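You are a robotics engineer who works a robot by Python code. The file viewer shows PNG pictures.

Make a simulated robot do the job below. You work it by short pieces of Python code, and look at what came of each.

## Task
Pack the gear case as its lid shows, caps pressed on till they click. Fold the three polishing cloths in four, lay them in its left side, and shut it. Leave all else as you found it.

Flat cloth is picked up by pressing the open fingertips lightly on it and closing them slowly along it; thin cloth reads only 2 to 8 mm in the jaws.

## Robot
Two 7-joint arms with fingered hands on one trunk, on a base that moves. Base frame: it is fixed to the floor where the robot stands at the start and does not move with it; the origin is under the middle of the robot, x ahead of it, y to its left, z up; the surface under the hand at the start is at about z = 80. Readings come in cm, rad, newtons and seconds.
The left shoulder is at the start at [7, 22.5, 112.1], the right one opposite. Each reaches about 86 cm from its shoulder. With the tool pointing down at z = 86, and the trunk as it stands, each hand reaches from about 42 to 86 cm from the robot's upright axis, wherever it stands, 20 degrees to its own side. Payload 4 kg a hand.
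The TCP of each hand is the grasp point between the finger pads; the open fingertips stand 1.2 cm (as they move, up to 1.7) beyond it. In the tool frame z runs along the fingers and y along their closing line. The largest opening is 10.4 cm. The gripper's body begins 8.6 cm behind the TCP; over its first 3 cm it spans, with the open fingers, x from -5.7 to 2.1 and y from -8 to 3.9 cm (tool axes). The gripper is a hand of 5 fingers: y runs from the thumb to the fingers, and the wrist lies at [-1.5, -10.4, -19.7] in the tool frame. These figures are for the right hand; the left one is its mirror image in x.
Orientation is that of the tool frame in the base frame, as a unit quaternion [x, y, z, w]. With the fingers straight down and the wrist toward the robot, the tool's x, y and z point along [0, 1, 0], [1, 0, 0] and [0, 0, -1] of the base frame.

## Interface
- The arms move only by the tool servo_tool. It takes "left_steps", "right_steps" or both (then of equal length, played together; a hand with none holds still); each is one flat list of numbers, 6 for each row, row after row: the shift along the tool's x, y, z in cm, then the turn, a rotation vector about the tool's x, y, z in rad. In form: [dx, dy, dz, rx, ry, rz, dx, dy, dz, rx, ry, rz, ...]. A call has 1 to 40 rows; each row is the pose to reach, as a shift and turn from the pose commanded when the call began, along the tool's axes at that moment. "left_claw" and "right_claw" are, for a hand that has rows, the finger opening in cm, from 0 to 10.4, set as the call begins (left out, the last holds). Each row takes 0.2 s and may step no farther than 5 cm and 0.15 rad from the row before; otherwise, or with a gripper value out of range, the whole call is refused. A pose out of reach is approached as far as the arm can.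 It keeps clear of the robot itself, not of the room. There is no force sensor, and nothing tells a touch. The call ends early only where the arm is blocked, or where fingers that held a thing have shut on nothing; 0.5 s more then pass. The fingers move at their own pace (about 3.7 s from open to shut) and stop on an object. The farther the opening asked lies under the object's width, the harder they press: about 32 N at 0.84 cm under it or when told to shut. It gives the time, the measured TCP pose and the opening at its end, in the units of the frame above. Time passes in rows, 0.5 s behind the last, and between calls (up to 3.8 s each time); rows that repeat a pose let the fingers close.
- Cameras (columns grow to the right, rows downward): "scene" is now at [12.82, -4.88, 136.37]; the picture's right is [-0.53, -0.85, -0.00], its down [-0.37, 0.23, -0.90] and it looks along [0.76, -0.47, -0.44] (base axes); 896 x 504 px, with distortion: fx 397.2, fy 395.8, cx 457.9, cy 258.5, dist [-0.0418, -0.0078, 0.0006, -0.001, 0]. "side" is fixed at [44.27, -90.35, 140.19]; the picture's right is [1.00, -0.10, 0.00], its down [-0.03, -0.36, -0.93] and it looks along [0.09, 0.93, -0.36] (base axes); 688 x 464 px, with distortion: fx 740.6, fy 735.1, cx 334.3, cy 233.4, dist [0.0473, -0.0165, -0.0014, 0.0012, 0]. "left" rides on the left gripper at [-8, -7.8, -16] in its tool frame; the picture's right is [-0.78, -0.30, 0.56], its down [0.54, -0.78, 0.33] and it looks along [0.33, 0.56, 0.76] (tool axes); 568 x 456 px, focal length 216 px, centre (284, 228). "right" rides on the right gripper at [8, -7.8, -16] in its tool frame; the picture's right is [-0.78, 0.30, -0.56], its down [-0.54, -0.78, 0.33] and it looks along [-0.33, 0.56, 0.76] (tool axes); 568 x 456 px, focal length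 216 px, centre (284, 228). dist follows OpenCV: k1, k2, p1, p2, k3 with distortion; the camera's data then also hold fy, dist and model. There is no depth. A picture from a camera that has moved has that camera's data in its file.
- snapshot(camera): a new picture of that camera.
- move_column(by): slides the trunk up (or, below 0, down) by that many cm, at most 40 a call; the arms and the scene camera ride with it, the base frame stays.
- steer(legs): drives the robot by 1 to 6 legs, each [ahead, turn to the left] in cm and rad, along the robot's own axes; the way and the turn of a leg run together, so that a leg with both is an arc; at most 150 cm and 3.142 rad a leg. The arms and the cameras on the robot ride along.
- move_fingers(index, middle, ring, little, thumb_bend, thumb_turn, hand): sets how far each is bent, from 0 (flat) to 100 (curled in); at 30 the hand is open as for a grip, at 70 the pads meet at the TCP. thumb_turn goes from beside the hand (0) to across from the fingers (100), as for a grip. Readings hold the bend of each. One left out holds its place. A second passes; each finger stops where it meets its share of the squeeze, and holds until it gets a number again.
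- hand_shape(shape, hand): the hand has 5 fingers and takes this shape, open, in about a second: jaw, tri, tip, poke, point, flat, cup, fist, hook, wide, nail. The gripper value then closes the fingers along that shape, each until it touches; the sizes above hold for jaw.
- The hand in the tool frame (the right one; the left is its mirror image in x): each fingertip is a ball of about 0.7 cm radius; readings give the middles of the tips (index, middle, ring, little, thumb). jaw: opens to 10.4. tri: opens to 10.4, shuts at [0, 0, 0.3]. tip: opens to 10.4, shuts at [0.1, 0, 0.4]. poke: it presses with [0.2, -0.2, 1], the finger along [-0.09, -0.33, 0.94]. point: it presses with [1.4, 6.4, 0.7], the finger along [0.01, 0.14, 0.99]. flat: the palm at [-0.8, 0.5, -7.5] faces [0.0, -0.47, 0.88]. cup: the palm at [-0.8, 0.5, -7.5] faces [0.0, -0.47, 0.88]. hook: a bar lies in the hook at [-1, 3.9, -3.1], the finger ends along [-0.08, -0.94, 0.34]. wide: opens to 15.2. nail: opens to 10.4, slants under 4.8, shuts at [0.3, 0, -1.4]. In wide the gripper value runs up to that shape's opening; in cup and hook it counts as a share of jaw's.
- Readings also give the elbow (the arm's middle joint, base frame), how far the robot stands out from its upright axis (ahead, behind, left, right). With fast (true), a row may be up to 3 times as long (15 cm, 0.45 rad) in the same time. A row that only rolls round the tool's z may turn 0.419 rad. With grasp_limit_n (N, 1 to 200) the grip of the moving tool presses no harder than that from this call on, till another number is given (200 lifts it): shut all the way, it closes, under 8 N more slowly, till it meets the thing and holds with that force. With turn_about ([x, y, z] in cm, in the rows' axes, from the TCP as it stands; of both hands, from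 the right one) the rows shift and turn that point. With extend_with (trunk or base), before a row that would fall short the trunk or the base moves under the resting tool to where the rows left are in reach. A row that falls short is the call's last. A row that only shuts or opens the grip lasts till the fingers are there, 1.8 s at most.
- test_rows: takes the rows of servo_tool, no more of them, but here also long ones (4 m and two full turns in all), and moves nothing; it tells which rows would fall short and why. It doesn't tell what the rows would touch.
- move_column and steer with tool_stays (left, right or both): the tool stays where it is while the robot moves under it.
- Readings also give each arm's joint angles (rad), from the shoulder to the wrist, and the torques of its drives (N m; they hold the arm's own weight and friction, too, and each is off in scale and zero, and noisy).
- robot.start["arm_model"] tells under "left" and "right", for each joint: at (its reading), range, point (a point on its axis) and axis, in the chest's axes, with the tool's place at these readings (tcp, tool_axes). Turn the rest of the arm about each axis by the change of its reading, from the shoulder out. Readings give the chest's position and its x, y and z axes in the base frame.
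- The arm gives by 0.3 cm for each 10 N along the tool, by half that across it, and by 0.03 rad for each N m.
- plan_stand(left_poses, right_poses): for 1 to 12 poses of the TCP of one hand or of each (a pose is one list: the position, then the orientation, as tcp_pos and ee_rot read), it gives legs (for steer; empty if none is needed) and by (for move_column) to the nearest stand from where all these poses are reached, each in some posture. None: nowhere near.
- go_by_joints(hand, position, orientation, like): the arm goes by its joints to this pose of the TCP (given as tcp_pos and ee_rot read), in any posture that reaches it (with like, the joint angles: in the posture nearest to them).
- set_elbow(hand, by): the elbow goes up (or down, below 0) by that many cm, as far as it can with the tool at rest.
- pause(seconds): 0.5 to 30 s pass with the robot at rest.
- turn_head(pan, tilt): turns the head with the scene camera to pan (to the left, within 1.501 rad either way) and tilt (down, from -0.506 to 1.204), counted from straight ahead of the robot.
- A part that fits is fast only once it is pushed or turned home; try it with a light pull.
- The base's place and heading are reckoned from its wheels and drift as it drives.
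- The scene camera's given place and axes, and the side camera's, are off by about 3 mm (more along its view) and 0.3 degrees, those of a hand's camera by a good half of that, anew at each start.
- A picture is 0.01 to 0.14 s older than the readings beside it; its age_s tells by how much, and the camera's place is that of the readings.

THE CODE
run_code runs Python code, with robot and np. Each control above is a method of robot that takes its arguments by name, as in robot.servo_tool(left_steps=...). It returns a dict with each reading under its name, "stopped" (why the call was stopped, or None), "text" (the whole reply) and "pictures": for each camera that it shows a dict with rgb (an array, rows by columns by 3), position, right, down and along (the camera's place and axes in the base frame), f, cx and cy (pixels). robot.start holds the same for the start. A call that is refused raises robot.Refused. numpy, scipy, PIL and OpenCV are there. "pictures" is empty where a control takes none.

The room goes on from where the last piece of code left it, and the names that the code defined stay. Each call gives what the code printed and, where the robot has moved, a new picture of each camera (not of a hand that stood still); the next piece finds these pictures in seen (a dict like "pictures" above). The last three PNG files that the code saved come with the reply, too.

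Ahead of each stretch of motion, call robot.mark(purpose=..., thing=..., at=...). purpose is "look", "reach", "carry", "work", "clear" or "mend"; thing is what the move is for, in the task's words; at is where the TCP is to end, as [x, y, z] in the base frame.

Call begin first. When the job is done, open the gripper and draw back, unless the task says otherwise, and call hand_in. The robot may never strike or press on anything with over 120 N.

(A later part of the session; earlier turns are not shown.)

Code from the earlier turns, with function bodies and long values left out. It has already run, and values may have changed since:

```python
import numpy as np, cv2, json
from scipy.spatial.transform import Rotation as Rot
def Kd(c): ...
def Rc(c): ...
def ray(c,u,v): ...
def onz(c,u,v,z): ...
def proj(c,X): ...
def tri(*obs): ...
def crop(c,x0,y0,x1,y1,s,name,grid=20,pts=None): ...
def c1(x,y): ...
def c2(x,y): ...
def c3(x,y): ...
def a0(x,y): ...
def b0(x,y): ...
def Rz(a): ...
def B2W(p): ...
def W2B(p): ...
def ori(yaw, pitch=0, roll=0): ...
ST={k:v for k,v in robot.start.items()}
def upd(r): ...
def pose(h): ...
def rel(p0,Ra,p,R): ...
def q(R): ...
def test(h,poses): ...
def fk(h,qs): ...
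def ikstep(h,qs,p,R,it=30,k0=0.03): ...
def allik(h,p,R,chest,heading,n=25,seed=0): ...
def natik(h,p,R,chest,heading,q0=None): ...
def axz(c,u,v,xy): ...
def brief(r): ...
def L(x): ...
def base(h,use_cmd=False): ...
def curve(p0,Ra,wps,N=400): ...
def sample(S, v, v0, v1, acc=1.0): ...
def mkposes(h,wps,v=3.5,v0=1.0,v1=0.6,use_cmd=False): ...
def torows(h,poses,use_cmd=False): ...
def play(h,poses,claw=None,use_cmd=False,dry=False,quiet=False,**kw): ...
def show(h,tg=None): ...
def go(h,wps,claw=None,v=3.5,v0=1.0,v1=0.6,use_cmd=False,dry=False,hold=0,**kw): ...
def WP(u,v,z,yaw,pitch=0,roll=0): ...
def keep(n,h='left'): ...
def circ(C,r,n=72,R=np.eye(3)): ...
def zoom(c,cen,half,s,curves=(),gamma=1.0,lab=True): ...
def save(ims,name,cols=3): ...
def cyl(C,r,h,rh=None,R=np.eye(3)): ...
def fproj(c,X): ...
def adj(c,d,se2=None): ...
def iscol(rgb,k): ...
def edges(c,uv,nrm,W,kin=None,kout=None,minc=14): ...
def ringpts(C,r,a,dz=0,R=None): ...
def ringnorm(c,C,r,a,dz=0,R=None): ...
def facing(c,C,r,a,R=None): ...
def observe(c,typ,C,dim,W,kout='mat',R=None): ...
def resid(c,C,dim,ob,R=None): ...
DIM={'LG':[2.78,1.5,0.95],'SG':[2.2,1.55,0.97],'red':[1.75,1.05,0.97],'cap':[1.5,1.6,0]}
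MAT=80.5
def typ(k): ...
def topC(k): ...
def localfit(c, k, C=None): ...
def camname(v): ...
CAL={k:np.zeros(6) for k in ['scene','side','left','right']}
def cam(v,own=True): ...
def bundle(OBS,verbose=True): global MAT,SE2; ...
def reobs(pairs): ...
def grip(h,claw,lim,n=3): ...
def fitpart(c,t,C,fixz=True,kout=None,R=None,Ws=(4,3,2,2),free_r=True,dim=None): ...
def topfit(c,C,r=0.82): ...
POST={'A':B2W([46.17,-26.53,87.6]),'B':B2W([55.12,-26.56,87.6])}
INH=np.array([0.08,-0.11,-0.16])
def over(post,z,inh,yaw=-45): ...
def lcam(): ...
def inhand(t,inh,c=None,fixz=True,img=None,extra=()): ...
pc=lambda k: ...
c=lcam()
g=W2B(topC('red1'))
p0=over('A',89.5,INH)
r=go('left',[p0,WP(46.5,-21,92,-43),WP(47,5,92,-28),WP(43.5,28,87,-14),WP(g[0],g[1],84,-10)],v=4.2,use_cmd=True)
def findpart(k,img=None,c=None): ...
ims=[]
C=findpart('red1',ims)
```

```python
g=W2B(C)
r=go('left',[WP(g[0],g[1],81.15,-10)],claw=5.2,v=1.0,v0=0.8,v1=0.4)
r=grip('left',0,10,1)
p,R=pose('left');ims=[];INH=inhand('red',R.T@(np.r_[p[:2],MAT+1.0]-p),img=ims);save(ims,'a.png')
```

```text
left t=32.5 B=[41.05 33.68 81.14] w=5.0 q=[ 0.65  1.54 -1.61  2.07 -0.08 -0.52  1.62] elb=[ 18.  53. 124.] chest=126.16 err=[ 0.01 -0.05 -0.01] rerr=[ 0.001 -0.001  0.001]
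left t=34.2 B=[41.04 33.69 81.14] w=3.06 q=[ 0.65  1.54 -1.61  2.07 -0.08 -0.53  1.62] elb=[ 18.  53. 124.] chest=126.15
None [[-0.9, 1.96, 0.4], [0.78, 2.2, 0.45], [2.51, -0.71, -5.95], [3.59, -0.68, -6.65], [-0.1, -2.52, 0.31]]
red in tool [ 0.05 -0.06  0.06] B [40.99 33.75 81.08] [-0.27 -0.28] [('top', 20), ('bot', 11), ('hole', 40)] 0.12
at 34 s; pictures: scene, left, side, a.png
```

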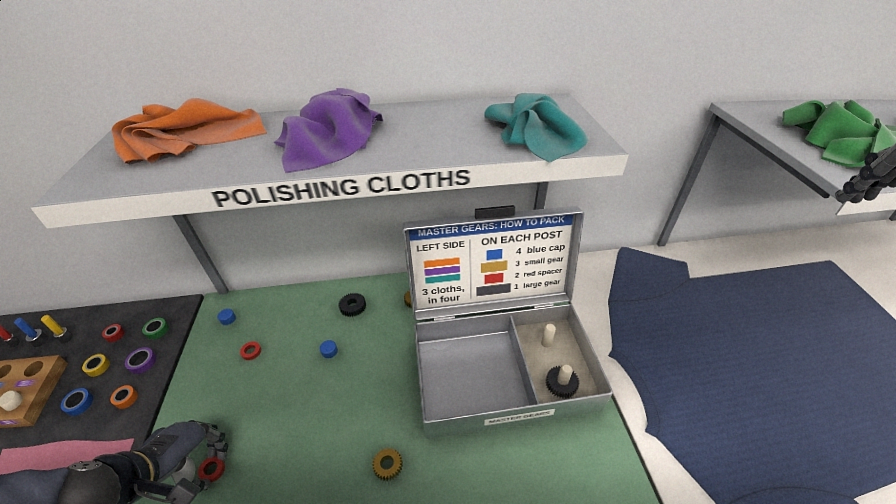

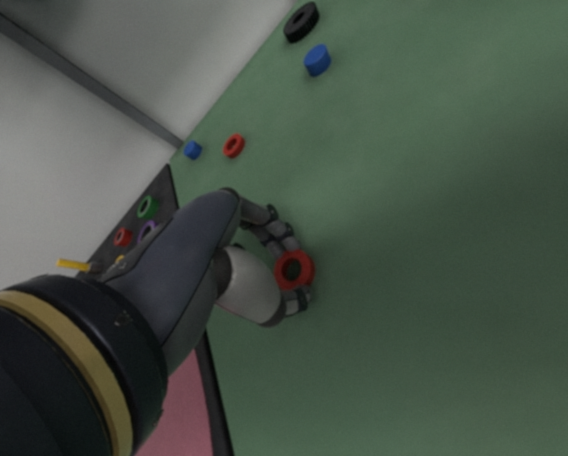

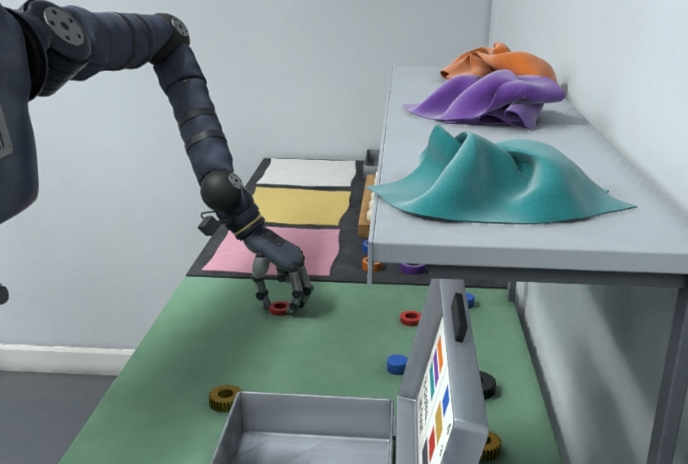

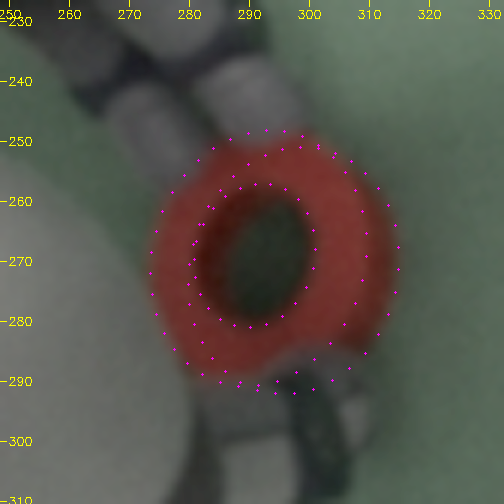

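```python
KF={}
def skew(v): return np.array([[0,-v[2],v[1]],[v[2],0,-v[0]],[-v[1],v[0],0]])
RM=np.diag([.08**2]*3+[.0045**2]*3)
def kreset(h): p,R=pose(h);KF[h]=[p,R,RM.copy()]
def kupd(h,tgt=None,meas=True):
    p,R,Pm=KF[h]
    if tgt is not None:
        F=np.eye(6);F[:3,3:]=-skew(tgt[0]-p);Pm=F@Pm@F.T+np.diag([.02**2]*3+[.0007**2]*3);p,R=np.array(tgt[0]),tgt[1]
    if meas:
        pm,Rm=pose(h);y=np.r_[pm-p,Rot.from_matrix(Rm@R.T).as_rotvec()];S=Pm+RM
        if y@np.linalg.solve(S,y)>45: print('(pose off by',W2B(y[:3]).round(2),W2B(y[3:]).round(3),')');KF[h]=[p,R,Pm];return False
        K=Pm@np.linalg.inv(S);d=K@y;p=p+d[:3];R=Rot.from_rotvec(d[3:]).as_matrix()@R;Pm=(np.eye(6)-K)@Pm
    KF[h]=[p,R,Pm];return True
def base(h,use_cmd=False): return KF[h][0],KF[h][1]
def play(h,poses,claw=None,use_cmd=False,dry=False,quiet=False,meas=True,**kw):
    rows=torows(h,poses)
    if dry:
        print(len(poses),'rows',robot.test_rows(**{h+'_steps':rows})['text'].split('\n')[0]);return
    a={h+'_steps':rows}
    if claw is not None: a[h+'_claw']=float(claw)
    r=robot.servo_tool(**a,**kw);upd(r)
    if r['stopped']: print('STOPPED',r['stopped']);kreset(h)
    else: kupd(h,poses[-1],meas)
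    if not quiet: show(h,poses[-1])
    return r
kreset('left');kreset('right')
def topost(k,z,via):
    t=over(k,z,INH)
    return via+[(t[0]+B2W([0,3.0,1.6]),t[1]),t]
robot.mark(purpose="carry",thing="red spacer",at=L(over('A',85.2,INH)[0]))
r=go('left',topost('A',89.5,[WP(41.1,33.5,83.5,-10),WP(44.5,26,88,-16),WP(47,3,92,-32)]),v=4.2,v1=0.4)
ims=[];INH=inhand('red',INH,img=ims,extra=pc('A'));inhand('red',INH,fixz=False);save(ims,'a.png');print(W2B(KF['left'][0]).round(2))
```

```text
left t=38.7 B=[ 46.05 -26.63  89.38] w=3.03 q=[ 1.1  -0.05 -1.55  1.39  0.6  -1.11  0.95] elb=[ 39.  13. 111.] chest=126.07 err=[-0.12 -0.02 -0.12] rerr=[-0.002  0.004 -0.003]
red in tool [ 0.06 -0.13  0.06] B [ 46.   -26.49  89.32] [-0.42  0.13] [('top', 20), ('bot', 11), ('hole', 38)] 0.26
red in tool [0.21 0.01 0.36] B [ 46.21 -26.49  89.02] [-0.23  0.34] [('top', 21), ('bot', 10), ('hole', 38)] 0.26
[ 46.06 -26.63  89.4 ]
at 39 s; pictures: scene, left, side, a.png
```

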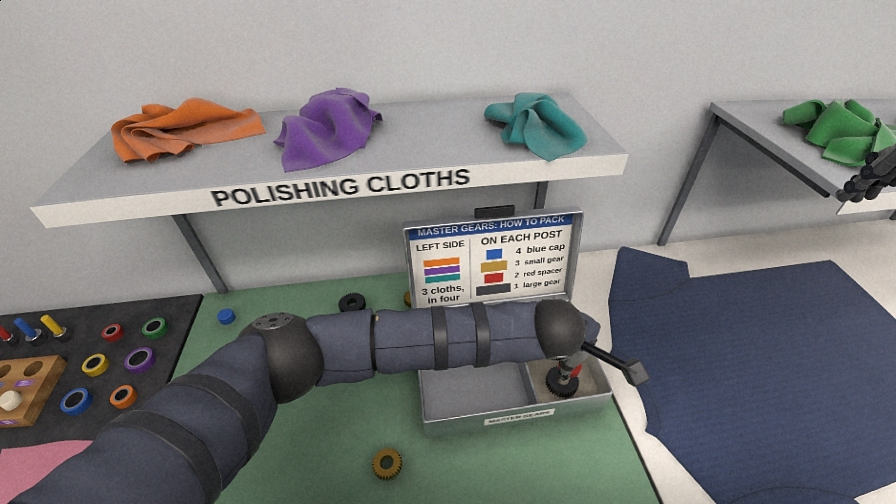

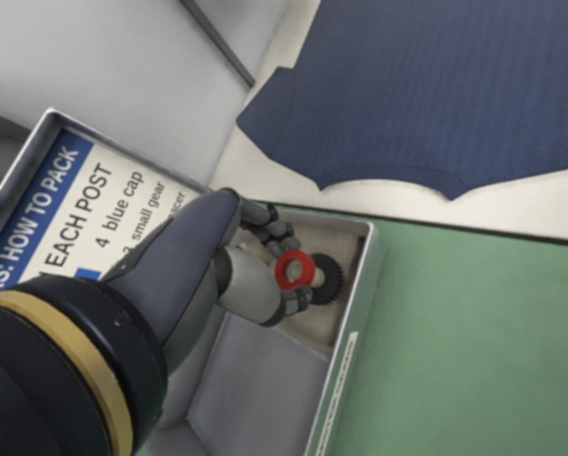

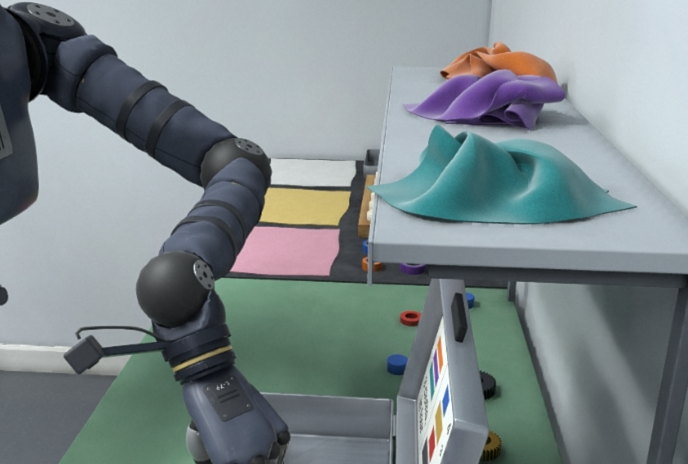

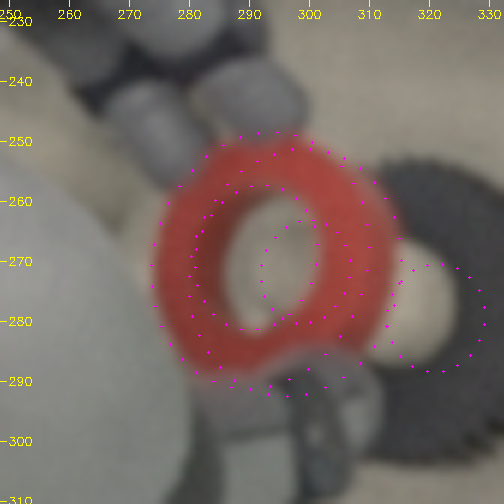

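```python
def thread(k,t,z_on,z_end,opening,lim):
    global INH
    p=over(k,z_on+1.0,INH)
    r=go('left',[p,over(k,z_on,INH)],v=0.5,v0=0.5,v1=0.4)
    ims=[];o=inhand(t,INH,img=ims,extra=pc(k))
    if np.linalg.norm(o-INH)>0.17 or abs(ST['left_tcp_pos'][2]-z_on)>0.25:
        print('shifted');save(ims,'a.png');return False
    r=go('left',[over(k,z_end,INH)],v=1.0,v0=0.6,v1=0.4)
    inhand(t,INH,img=ims,extra=pc(k))
    robot.mark(purpose="clear",thing=NAME[t],at=L(over(k,91,INH)[0]))
    grip('left',opening,lim,1);ims.append(zoom(lcam(),(295,265),42,6,pc(k),0.7));save(ims,'a.png');return True
NAME={'LG':'large gear','SG':'small gear','red':'red spacer','cap':'blue cap'}
thread('A','red',87.9,85.25,5.0,10)
```

```text
left t=39.7 B=[ 46.29 -26.73  88.  ] w=3.03 q=[ 1.08 -0.06 -1.56  1.35  0.58 -1.08  0.94] elb=[ 39.  13. 111.] chest=126.07 err=[ 0.07 -0.06  0.1 ] rerr=[-0.001  0.002 -0.003]
red in tool [ 0.08 -0.07  0.06] B [ 46.3  -26.62  87.94] [-0.32 -0.21] [('top', 20), ('bot', 12), ('hole', 37)] 0.34
left t=40.9 B=[ 46.35 -26.64  85.29] w=2.99 q=[ 1.04 -0.06 -1.58  1.3   0.54 -1.02  0.94] elb=[ 38.  13. 109.] chest=126.07 err=[0.13 0.03 0.04] rerr=[-0.001  0.002 -0.003]
red in tool [ 0.06 -0.04  0.06] B [ 46.37 -26.57  85.23] [-0.38  0.01] [('top', 8), ('bot', 11), ('hole', 25)] 0.13
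left t=42.4 B=[ 46.15 -26.65  85.24] w=4.9 q=[ 1.04 -0.06 -1.58  1.3   0.54 -1.02  0.94] elb=[ 38.  13. 109.] chest=126.07
None [[-0.91, 3.07, 0.48], [0.79, 3.23, 0.37], [2.54, -0.81, -5.69], [3.73, -0.81, -6.36], [-0.01, -3.21, 0.25]]
at 42 s; pictures: scene, left, side, a.png
```

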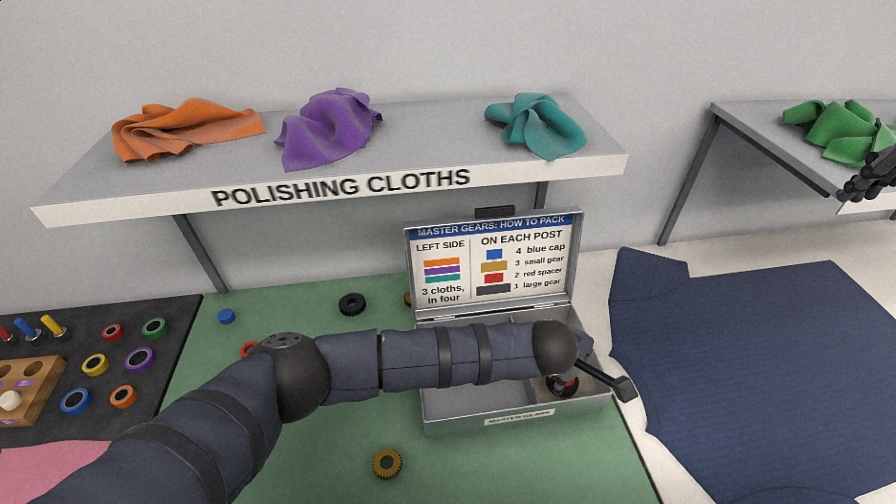

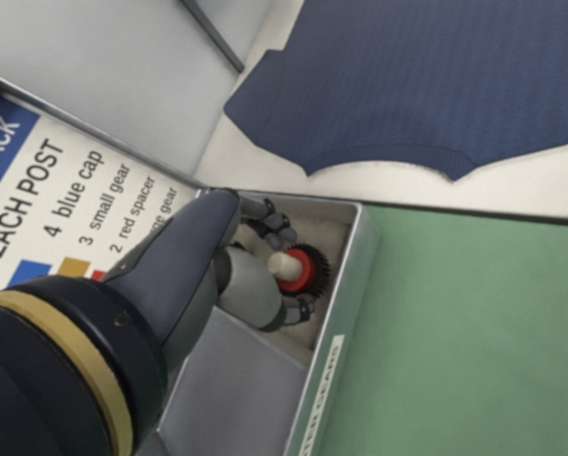

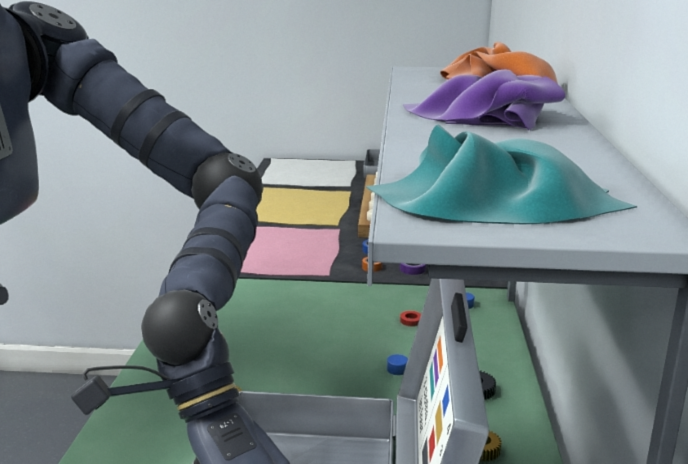

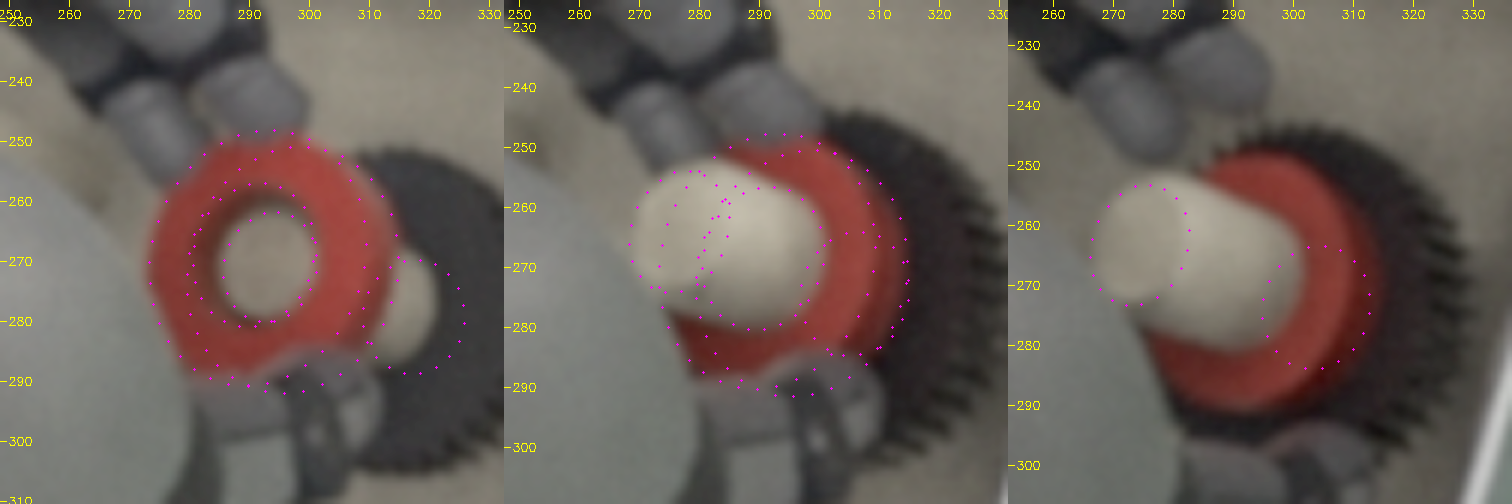

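```python
POST={'A':B2W([46.32,-26.55,87.4]),'B':B2W([55.27,-26.58,87.4])}
g=W2B(topC('SG1'))
robot.mark(purpose="reach",thing="small gear",at=L(B2W([g[0],g[1],81.45])))
r=go('left',[over('A',89.5,INH),WP(46,-22,91.5,-45),WP(42,-3,91,-45),WP(38.3,4.3,87,-45),WP(g[0],g[1],84,-45)],v=4.2,claw=6.0)
ims=[];C=findpart('SG1',ims);save(ims,'a.png')
```

```text
left t=45.7 B=[37.66  5.37 83.93] w=5.92 q=[ 0.84  0.94 -1.65  2.24  0.24 -0.93  1.02] elb=[ 30.  44. 112.] chest=126.16 err=[-0.1   0.05 -0.07] rerr=[ 0.     0.    -0.003]
SG1 seen [37.81  5.32 81.62] map [37.76  5.32 81.62] [-0.4  -0.27] [('top', 14), ('bot', 12), ('hole', 40)] 0.15
at 46 s; pictures: scene, left, side, a.png
```

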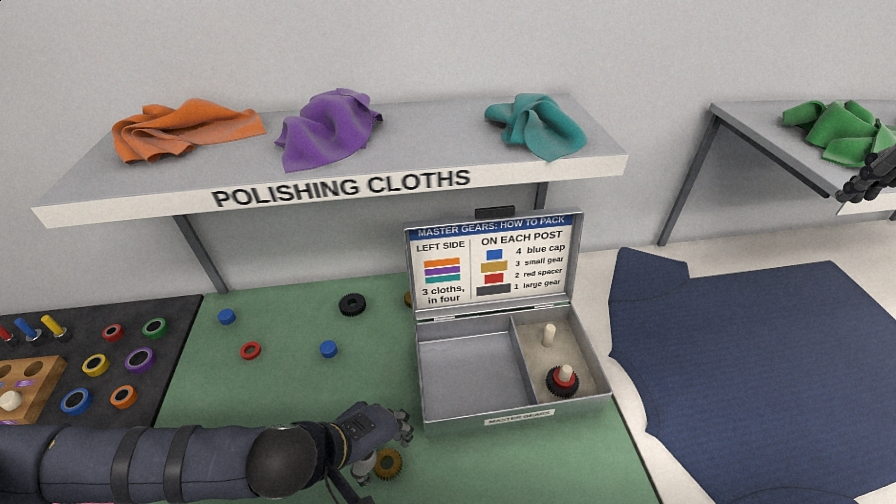

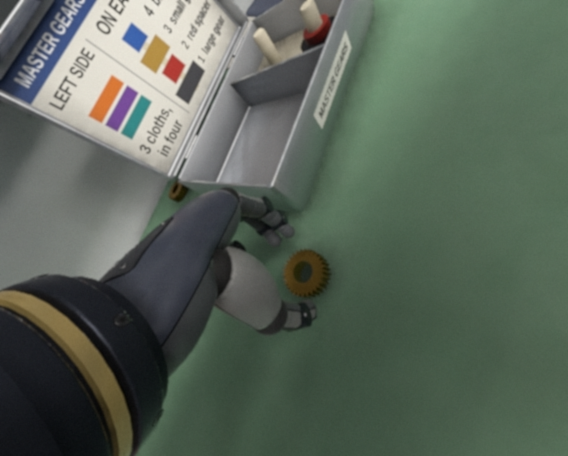

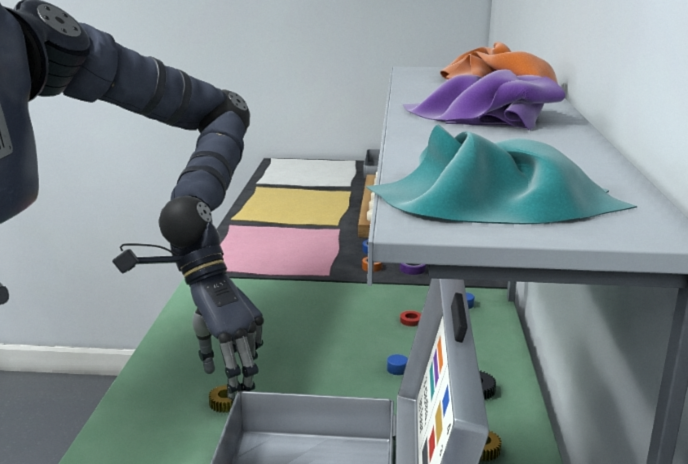

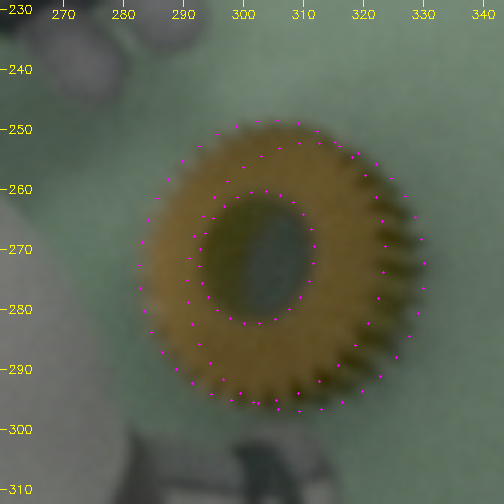

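```python
keep(8)
g=W2B(C)
r=go('left',[WP(g[0],g[1],81.45,-45)],v=1.0,v0=0.8,v1=0.4)
r=grip('left',0,12,1);kupd('left')
p,R=pose('left');ims=[];INH=inhand('SG',R.T@(np.r_[p[:2],MAT+1.53]-p),img=ims)
assert 3.3<ST['left_gripper_width']<4.7 and np.linalg.norm(INH[:2])<0.4
robot.mark(purpose="carry",thing="small gear",at=L(over('A',86.4,INH)[0]))
r=go('left',topost('A',89.6,[WP(37.8,5.4,84.5,-45),WP(39.5,3.5,89,-45),WP(44,-8,92,-45)]),v=4,v1=0.4)
INH=inhand('SG',INH,img=ims,extra=pc('A'))
c=cam('l8');ims.append(zoom(c,(290,30),42,6,pc('A')+pc('B')));save(ims,'a.png')
```

```text
left t=46.7 B=[37.76  5.32 81.41] w=5.92 q=[ 0.79  0.92 -1.65  2.17  0.19 -0.89  1.03] elb=[ 30.  43. 111.] chest=126.16 err=[-0.05  0.   -0.04] rerr=[ 0.     0.    -0.003]
left t=48.4 B=[37.76  5.32 81.43] w=3.94 q=[ 0.79  0.92 -1.65  2.17  0.19 -0.89  1.03] elb=[ 30.  43. 111.] chest=126.16
None [[-0.92, 2.59, 0.37], [0.94, 2.71, 0.37], [2.49, -0.6, -6.15], [3.62, -0.78, -6.63], [-0.01, -2.83, 0.25]]
SG in tool [ 0.04 -0.05 -0.18] B [37.76  5.38 81.61] [-0.38 -0.12] [('top', 15), ('bot', 10), ('hole', 38)] 0.21
left t=51.6 B=[ 46.31 -26.64  89.55] w=3.84 q=[ 1.11 -0.05 -1.55  1.38  0.6  -1.11  0.94] elb=[ 39.  13. 112.] chest=126.15 err=[-0.01 -0.02 -0.05] rerr=[ 0.003 -0.001 -0.003]
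SG in tool [ 0.09 -0.1  -0.18] B [ 46.3  -26.51  89.73] [-0.29  0.27] [('top', 13), ('bot', 6), ('hole', 31)] 0.29
at 52 s; pictures: scene, left, side, a.png
```

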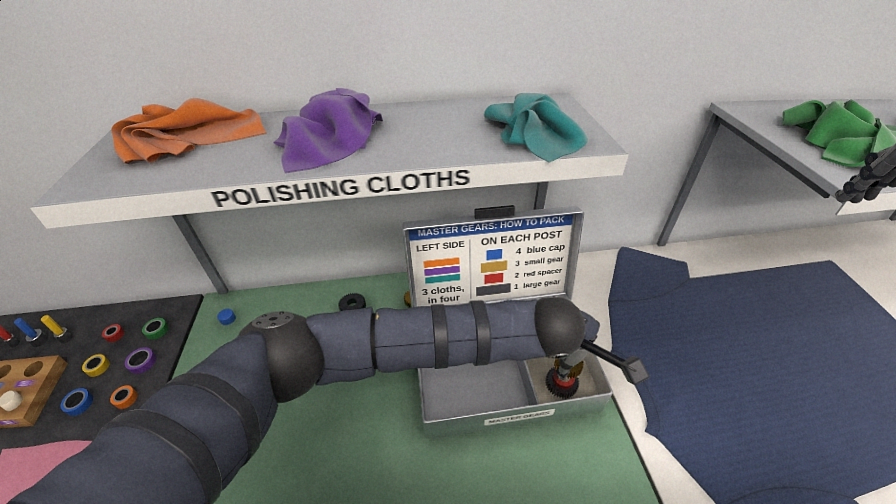

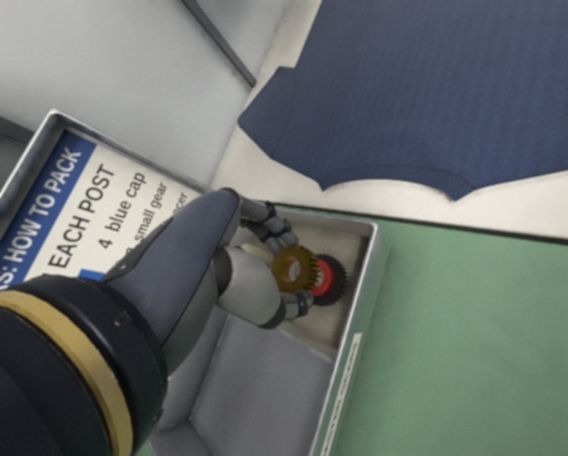

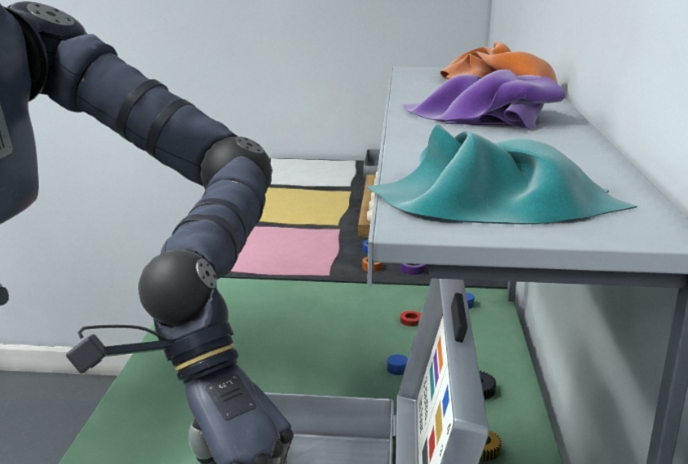

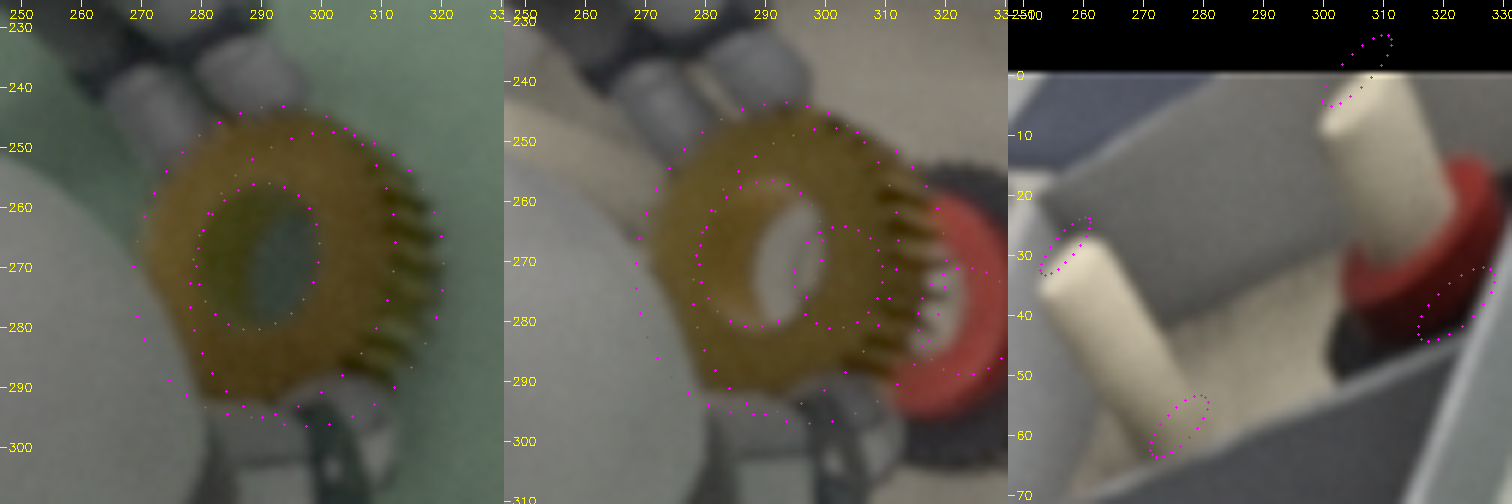

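```python
thread('A','SG',87.8,86.5,5.8,12)
```

```text
left t=53.2 B=[ 46.36 -26.68  87.8 ] w=3.81 q=[ 1.08 -0.06 -1.56  1.35  0.57 -1.07  0.94] elb=[ 39.  13. 111.] chest=126.15 err=[0.03 0.   0.  ] rerr=[ 0.001 -0.002 -0.003]
SG in tool [-0.01 -0.05 -0.18] B [ 46.31 -26.65  87.98] [-1.09 -0.36] [('top', 15), ('bot', 5), ('hole', 18)] 0.36
left t=54.1 B=[ 46.32 -26.7   86.54] w=3.81 q=[ 1.06 -0.06 -1.57  1.32  0.56 -1.05  0.94] elb=[ 38.  13. 110.] chest=126.15 err=[-0.   -0.02  0.04] rerr=[ 0.003 -0.001 -0.003]
SG in tool [ 0.08 -0.11 -0.18] B [ 46.3  -26.57  86.72] [ 0.22 -0.28] [('top', 15), ('bot', 12), ('hole', 33)] 0.27
left t=55.6 B=[ 46.23 -26.71  86.52] w=5.78 q=[ 1.06 -0.06 -1.57  1.32  0.56 -1.05  0.94] elb=[ 38.  13. 110.] chest=126.15
None [[-0.95, 3.66, 0.4], [0.9, 3.56, 0.43], [2.46, -0.76, -5.75], [3.68, -0.72, -6.36], [0.02, -3.79, 0.24]]
at 56 s; pictures: scene, left, side, a.png
```

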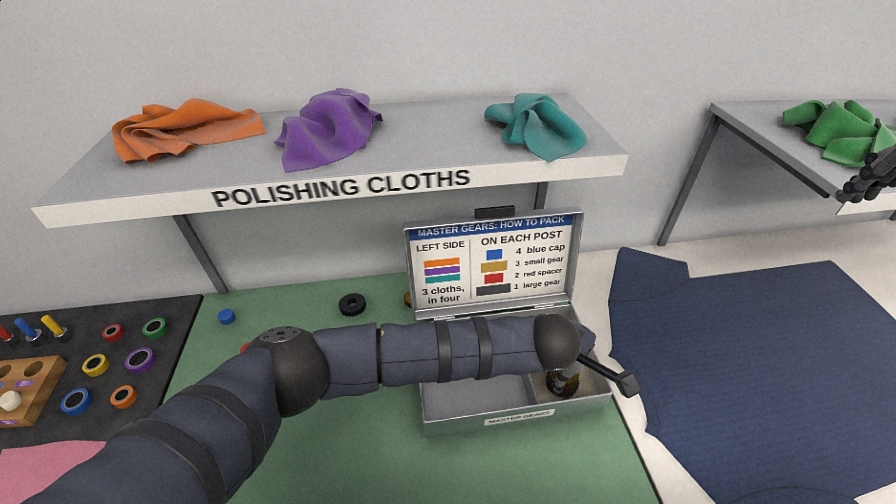

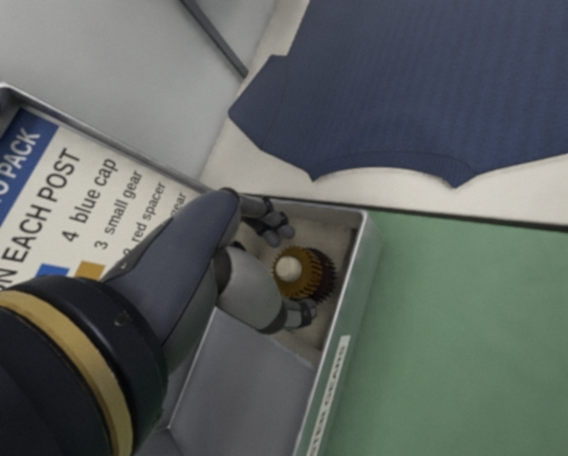

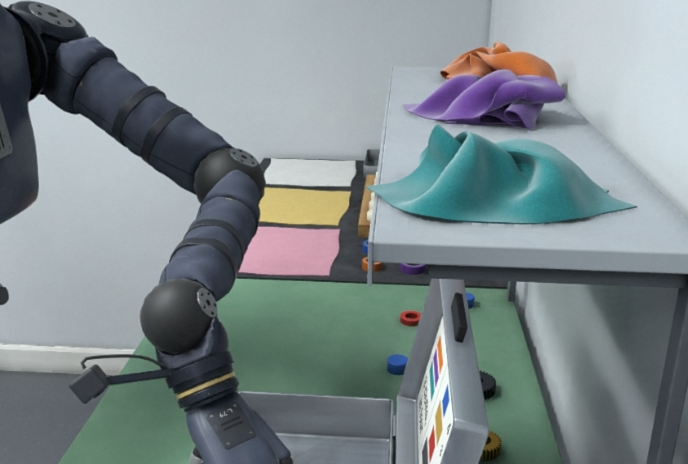

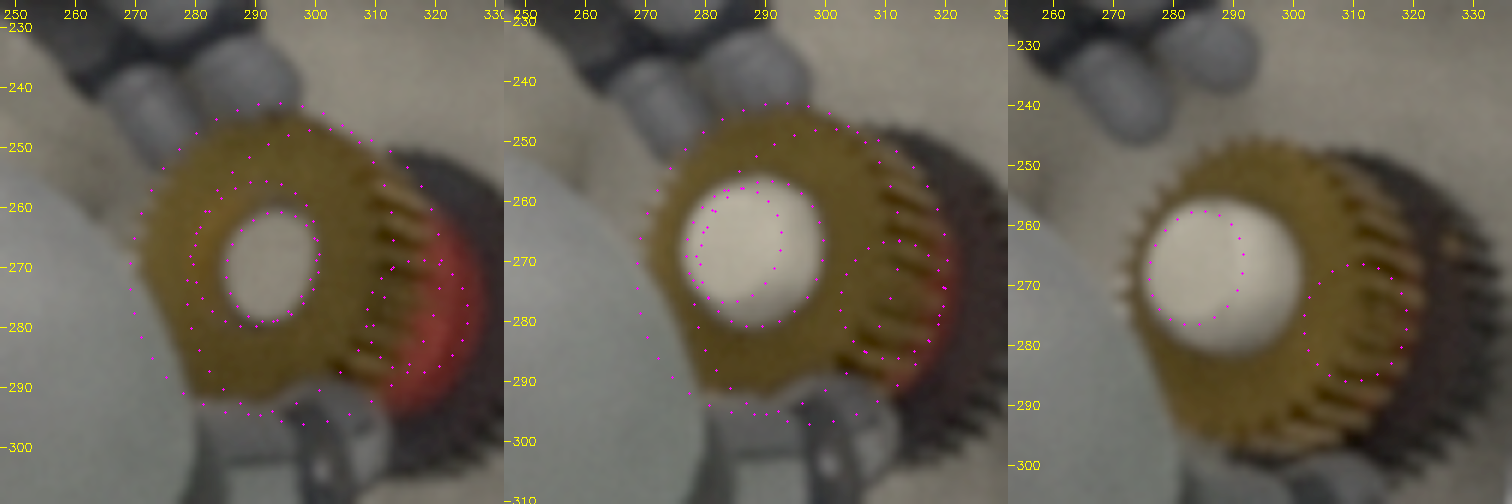

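```python
g=W2B(topC('cap1'))
robot.mark(purpose="reach",thing="blue cap",at=L(B2W([g[0],g[1],81.6])))
r=go('left',[over('A',89.8,INH),WP(46.5,-22,91.8,-44),WP(50,2,91.5,-32),WP(58.5,14.5,87,-22),WP(g[0],g[1],84.3,-20)],v=4.2,claw=5.0)
ims=[];C=findpart('cap1',ims);save(ims,'a.png')
```

```text
left t=60.0 B=[61.49 16.25 84.27] w=5.0 q=[ 1.02  0.92 -1.48  1.61  0.72 -0.73  0.84] elb=[ 33.  43. 115.] chest=126.11 err=[-0.05  0.03 -0.03] rerr=[0.003 0.005 0.001]
cap1 seen [61.58 16.34 81.79] map [61.54 16.22 81.79] [-0.33 -0.3 ] [('top', 12), ('bot', 17)] 0.06
at 60 s; pictures: scene, left, side, a.png
```

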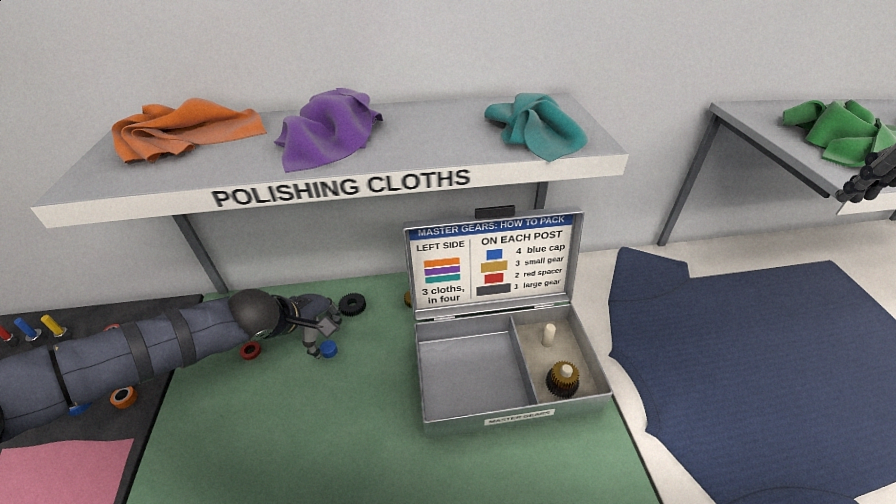

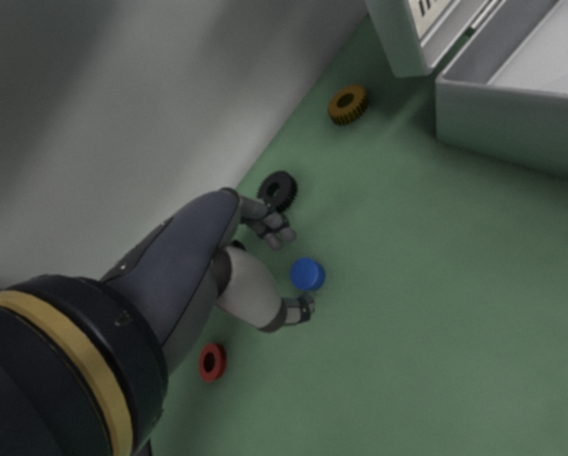

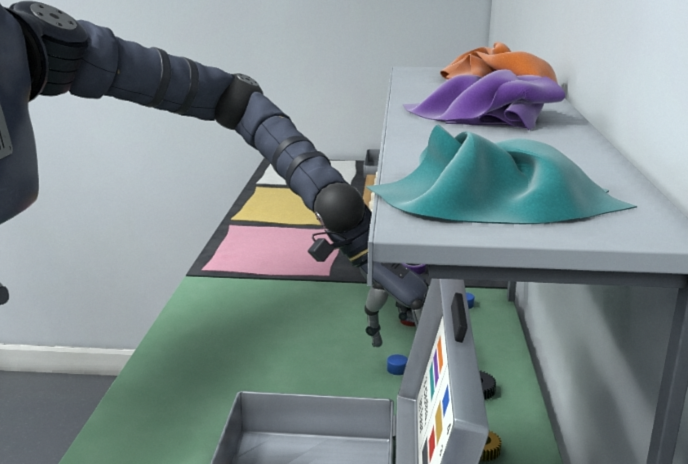

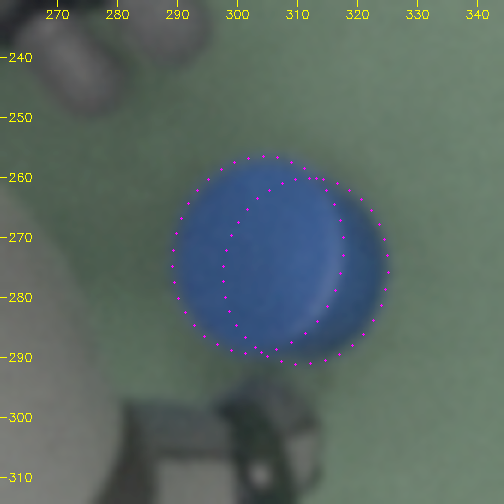

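```python
keep(9)
g=W2B(C)
r=go('left',[WP(g[0],g[1],81.5,-20)],v=1.0,v0=0.8,v1=0.4)
r=grip('left',0,20,1);kupd('left')
p,R=pose('left');ims=[];INH=inhand('cap',R.T@(np.r_[p[:2],MAT+1.7]-p),img=ims)
assert 1.8<ST['left_gripper_width']<3.4 and np.linalg.norm(INH[:2])<0.5
robot.mark(purpose="carry",thing="blue cap",at=L(over('A',87.8,INH)[0]))
r=go('left',topost('A',89.5,[WP(61.4,16.2,84,-20),WP(57.5,13,88,-23),WP(49.5,0,92,-34)]),v=4.2,v1=0.4)
INH=inhand('cap',INH,img=ims,extra=pc('A'));save(ims,'a.png');print(r['left_joint torques'],r['left_fingertips'])
```

```text
left t=61.1 B=[61.54 16.33 81.48] w=5.0 q=[ 0.97  0.88 -1.48  1.55  0.68 -0.68  0.85] elb=[ 33.  42. 114.] chest=126.11 err=[-0.03 -0.01 -0.02] rerr=[0.003 0.005 0.001]
left t=63.0 B=[61.55 16.3  81.55] w=2.28 q=[ 0.97  0.88 -1.48  1.55  0.68 -0.68  0.85] elb=[ 33.  42. 114.] chest=126.11
None [[-0.95, 1.79, 0.42], [1.0, 1.8, 0.38], [2.5, -0.7, -6.01], [3.6, -0.77, -6.76], [-0.02, -2.06, 0.33]]
cap in tool [ 0.08  0.12 -0.23] B [61.69 16.33 81.78] [-0.17 -0.3 ] [('top', 20), ('bot', 12)] 0.08
left t=67.1 B=[ 46.13 -26.52  89.54] w=2.24 q=[ 1.1  -0.05 -1.54  1.39  0.59 -1.12  0.95] elb=[ 39.  13. 111.] chest=126.15 err=[-0.05 -0.    0.04] rerr=[0.001 0.003 0.005]
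cap in tool [ 0.05  0.08 -0.23] B [ 46.22 -26.54  89.77] [-0.37 -0.3 ] [('top', 21), ('bot', 8)] 0.22
[16.73, -3.28, 6.73, 3.62, -0.52, 0.39, 0.21] [[-0.95, 1.79, 0.42], [1.0, 1.8, 0.38], [2.5, -0.55, -6.52], [3.7, -0.56, -7.19], [-0.02, -2.06, 0.33]]
at 67 s; pictures: scene, left, side, a.png
```

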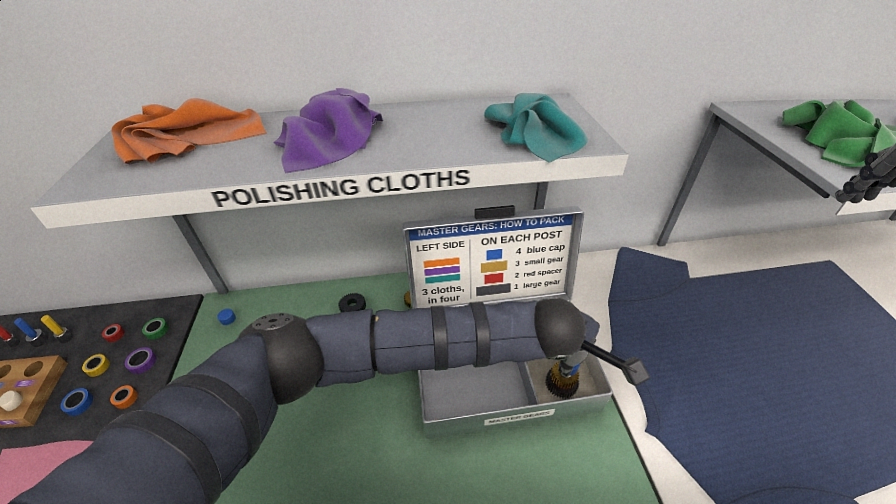

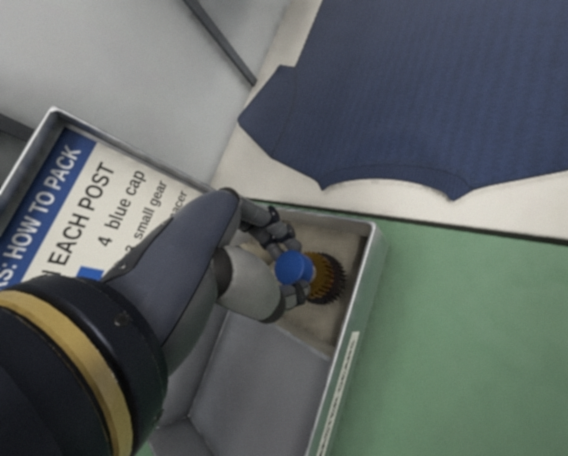

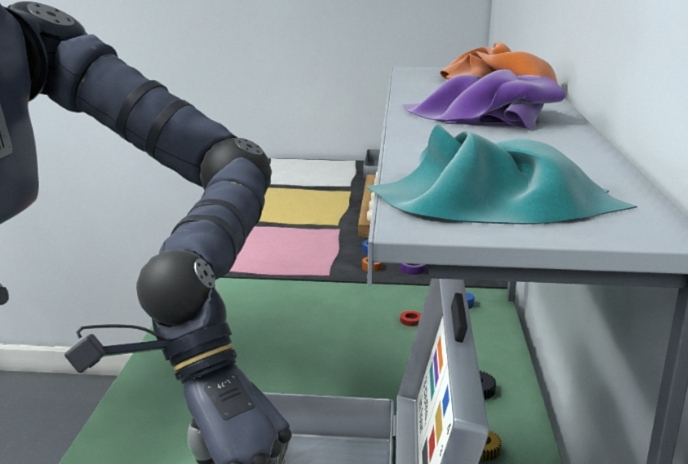

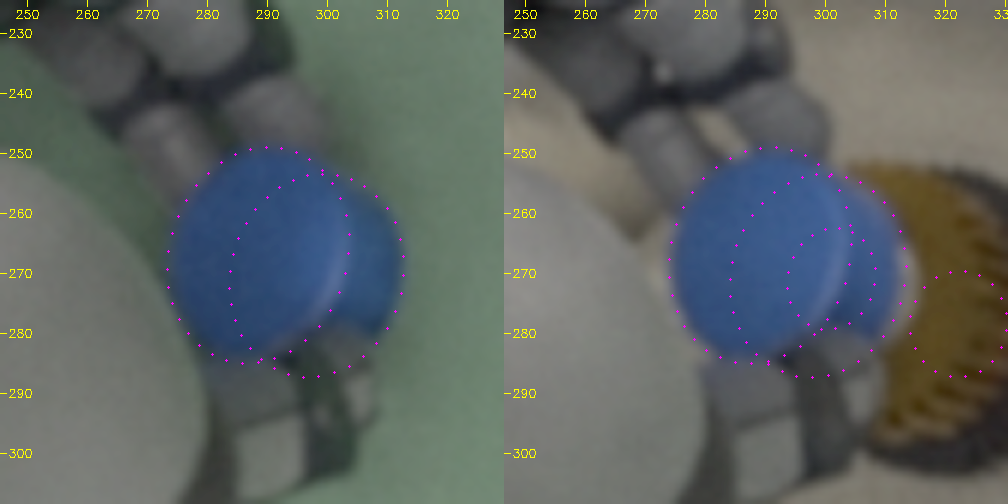

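```python
def force(h,t0):
    qs=np.array(ST[h+'_joint angles']);x,Rr,pts,axs=fk(h,qs);J=np.cross(axs,(x-pts)/100)
    dt=np.array(ST[h+'_joint torques'])-t0;F=-np.linalg.lstsq(J,dt,rcond=None)[0]
    F=W2B(Rz(ST['robot x, y, heading'][2])@F);print('force on hand',F.round(1),'dtau',dt.round(2));return F
T0=np.array(ST['left_joint torques'])
robot.mark(purpose="work",thing="blue cap",at=L(over('A',87.6,INH)[0]))
r=go('left',[over('A',89.1,INH),over('A',88.0,INH)],v=0.35,v0=0.35,v1=0.3,meas=False)
force('left',T0);ims=[];inhand('cap',INH,img=ims,extra=pc('A'));print(r['left_fingertips']);save(ims,'a.png')
```

```text
left t=68.5 B=[ 46.28 -26.59  88.03] w=2.24 q=[ 1.08 -0.05 -1.56  1.36  0.57 -1.08  0.94] elb=[ 38.  13. 111.] chest=126.15 err=[ 0.05 -0.06  0.03] rerr=[ 0.002 -0.004 -0.001]
force on hand [0.8 2.  2.8] dtau [-1.19 -1.08 -0.96 -0.05  0.39 -0.13  0.01]
cap in tool [ 0.09  0.09 -0.23] B [ 46.41 -26.6   88.26] [-0.29 -0.3 ] [('top', 21), ('bot', 12)] 0.1
[[-0.79, 1.8, 0.4], [1.0, 1.8, 0.38], [2.5, -0.55, -6.52], [3.7, -0.56, -7.19], [-0.02, -2.06, 0.33]]
at 69 s; pictures: scene, left, side, a.png
```

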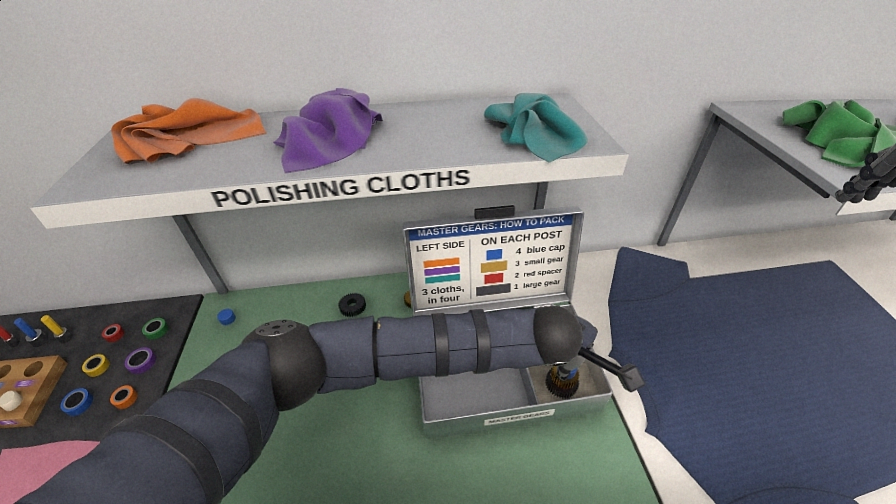

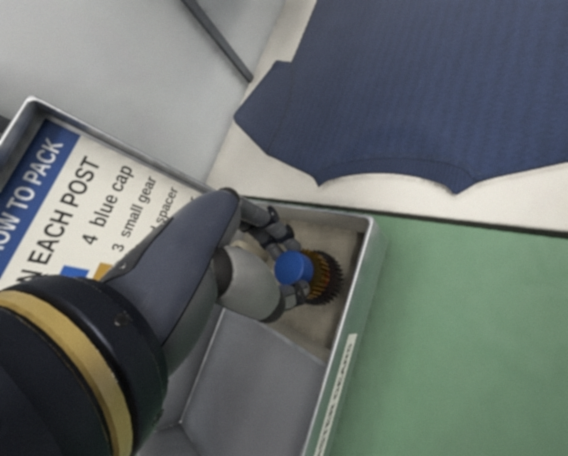

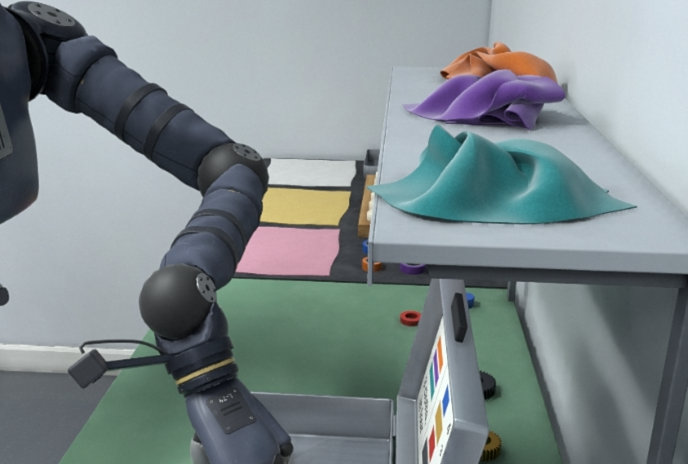

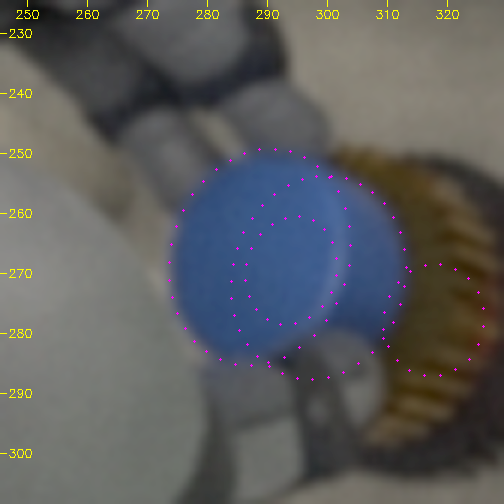

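```python
def capz(k,img=None,c=None):
    # height of the cap's top, taking its axis to be the post's
    c=lcam() if c is None else c;z=88.2
    for _ in range(3):
        C,eb,n,md=fitpart(c,'cap',np.r_[POST[k][:2],z]);X=axz(c,*proj(c,C)[0],POST[k][:2]);z=X[2]
    print('cap top',W2B(X).round(2),n,md)
    if img is not None: img.append(zoom(c,proj(c,C)[0],42,6,cyl(C,*DIM['cap']),0.7))
    return z
ims=[];capz('A',ims)
r=go('left',[over('A',87.1,INH)],v=0.3,v0=0.3,v1=0.3,meas=False)
force('left',T0);inhand('cap',INH);capz('A',ims);print(r['left_fingertips']);save(ims,'a.png')
```

```text
cap top [ 46.32 -26.6   88.39] [('top', 21), ('bot', 12)] 0.14
left t=69.4 B=[ 46.25 -26.63  87.65] w=2.24 q=[ 1.08 -0.06 -1.57  1.35  0.56 -1.06  0.96] elb=[ 39.  13. 111.] chest=126.21 err=[ 0.02 -0.1   0.55] rerr=[-0.005 -0.007 -0.001]
force on hand [ 1.6  2.6 10.6] dtau [-4.53 -0.29 -3.98 -1.11  1.29 -0.46  0.01]
cap in tool [ 0.18  0.12 -0.23] B [ 46.46 -26.59  87.88] [-0.16 -0.3 ] [('top', 21), ('bot', 12)] 0.12
cap top [ 46.32 -26.59  88.09] [('top', 21), ('bot', 12)] 0.09
[[-0.79, 1.8, 0.4], [1.0, 1.8, 0.38], [2.5, -0.55, -6.52], [3.7, -0.56, -7.19], [0.13, -1.99, 0.28]]
at 69 s; pictures: scene, left, side, a.png
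```

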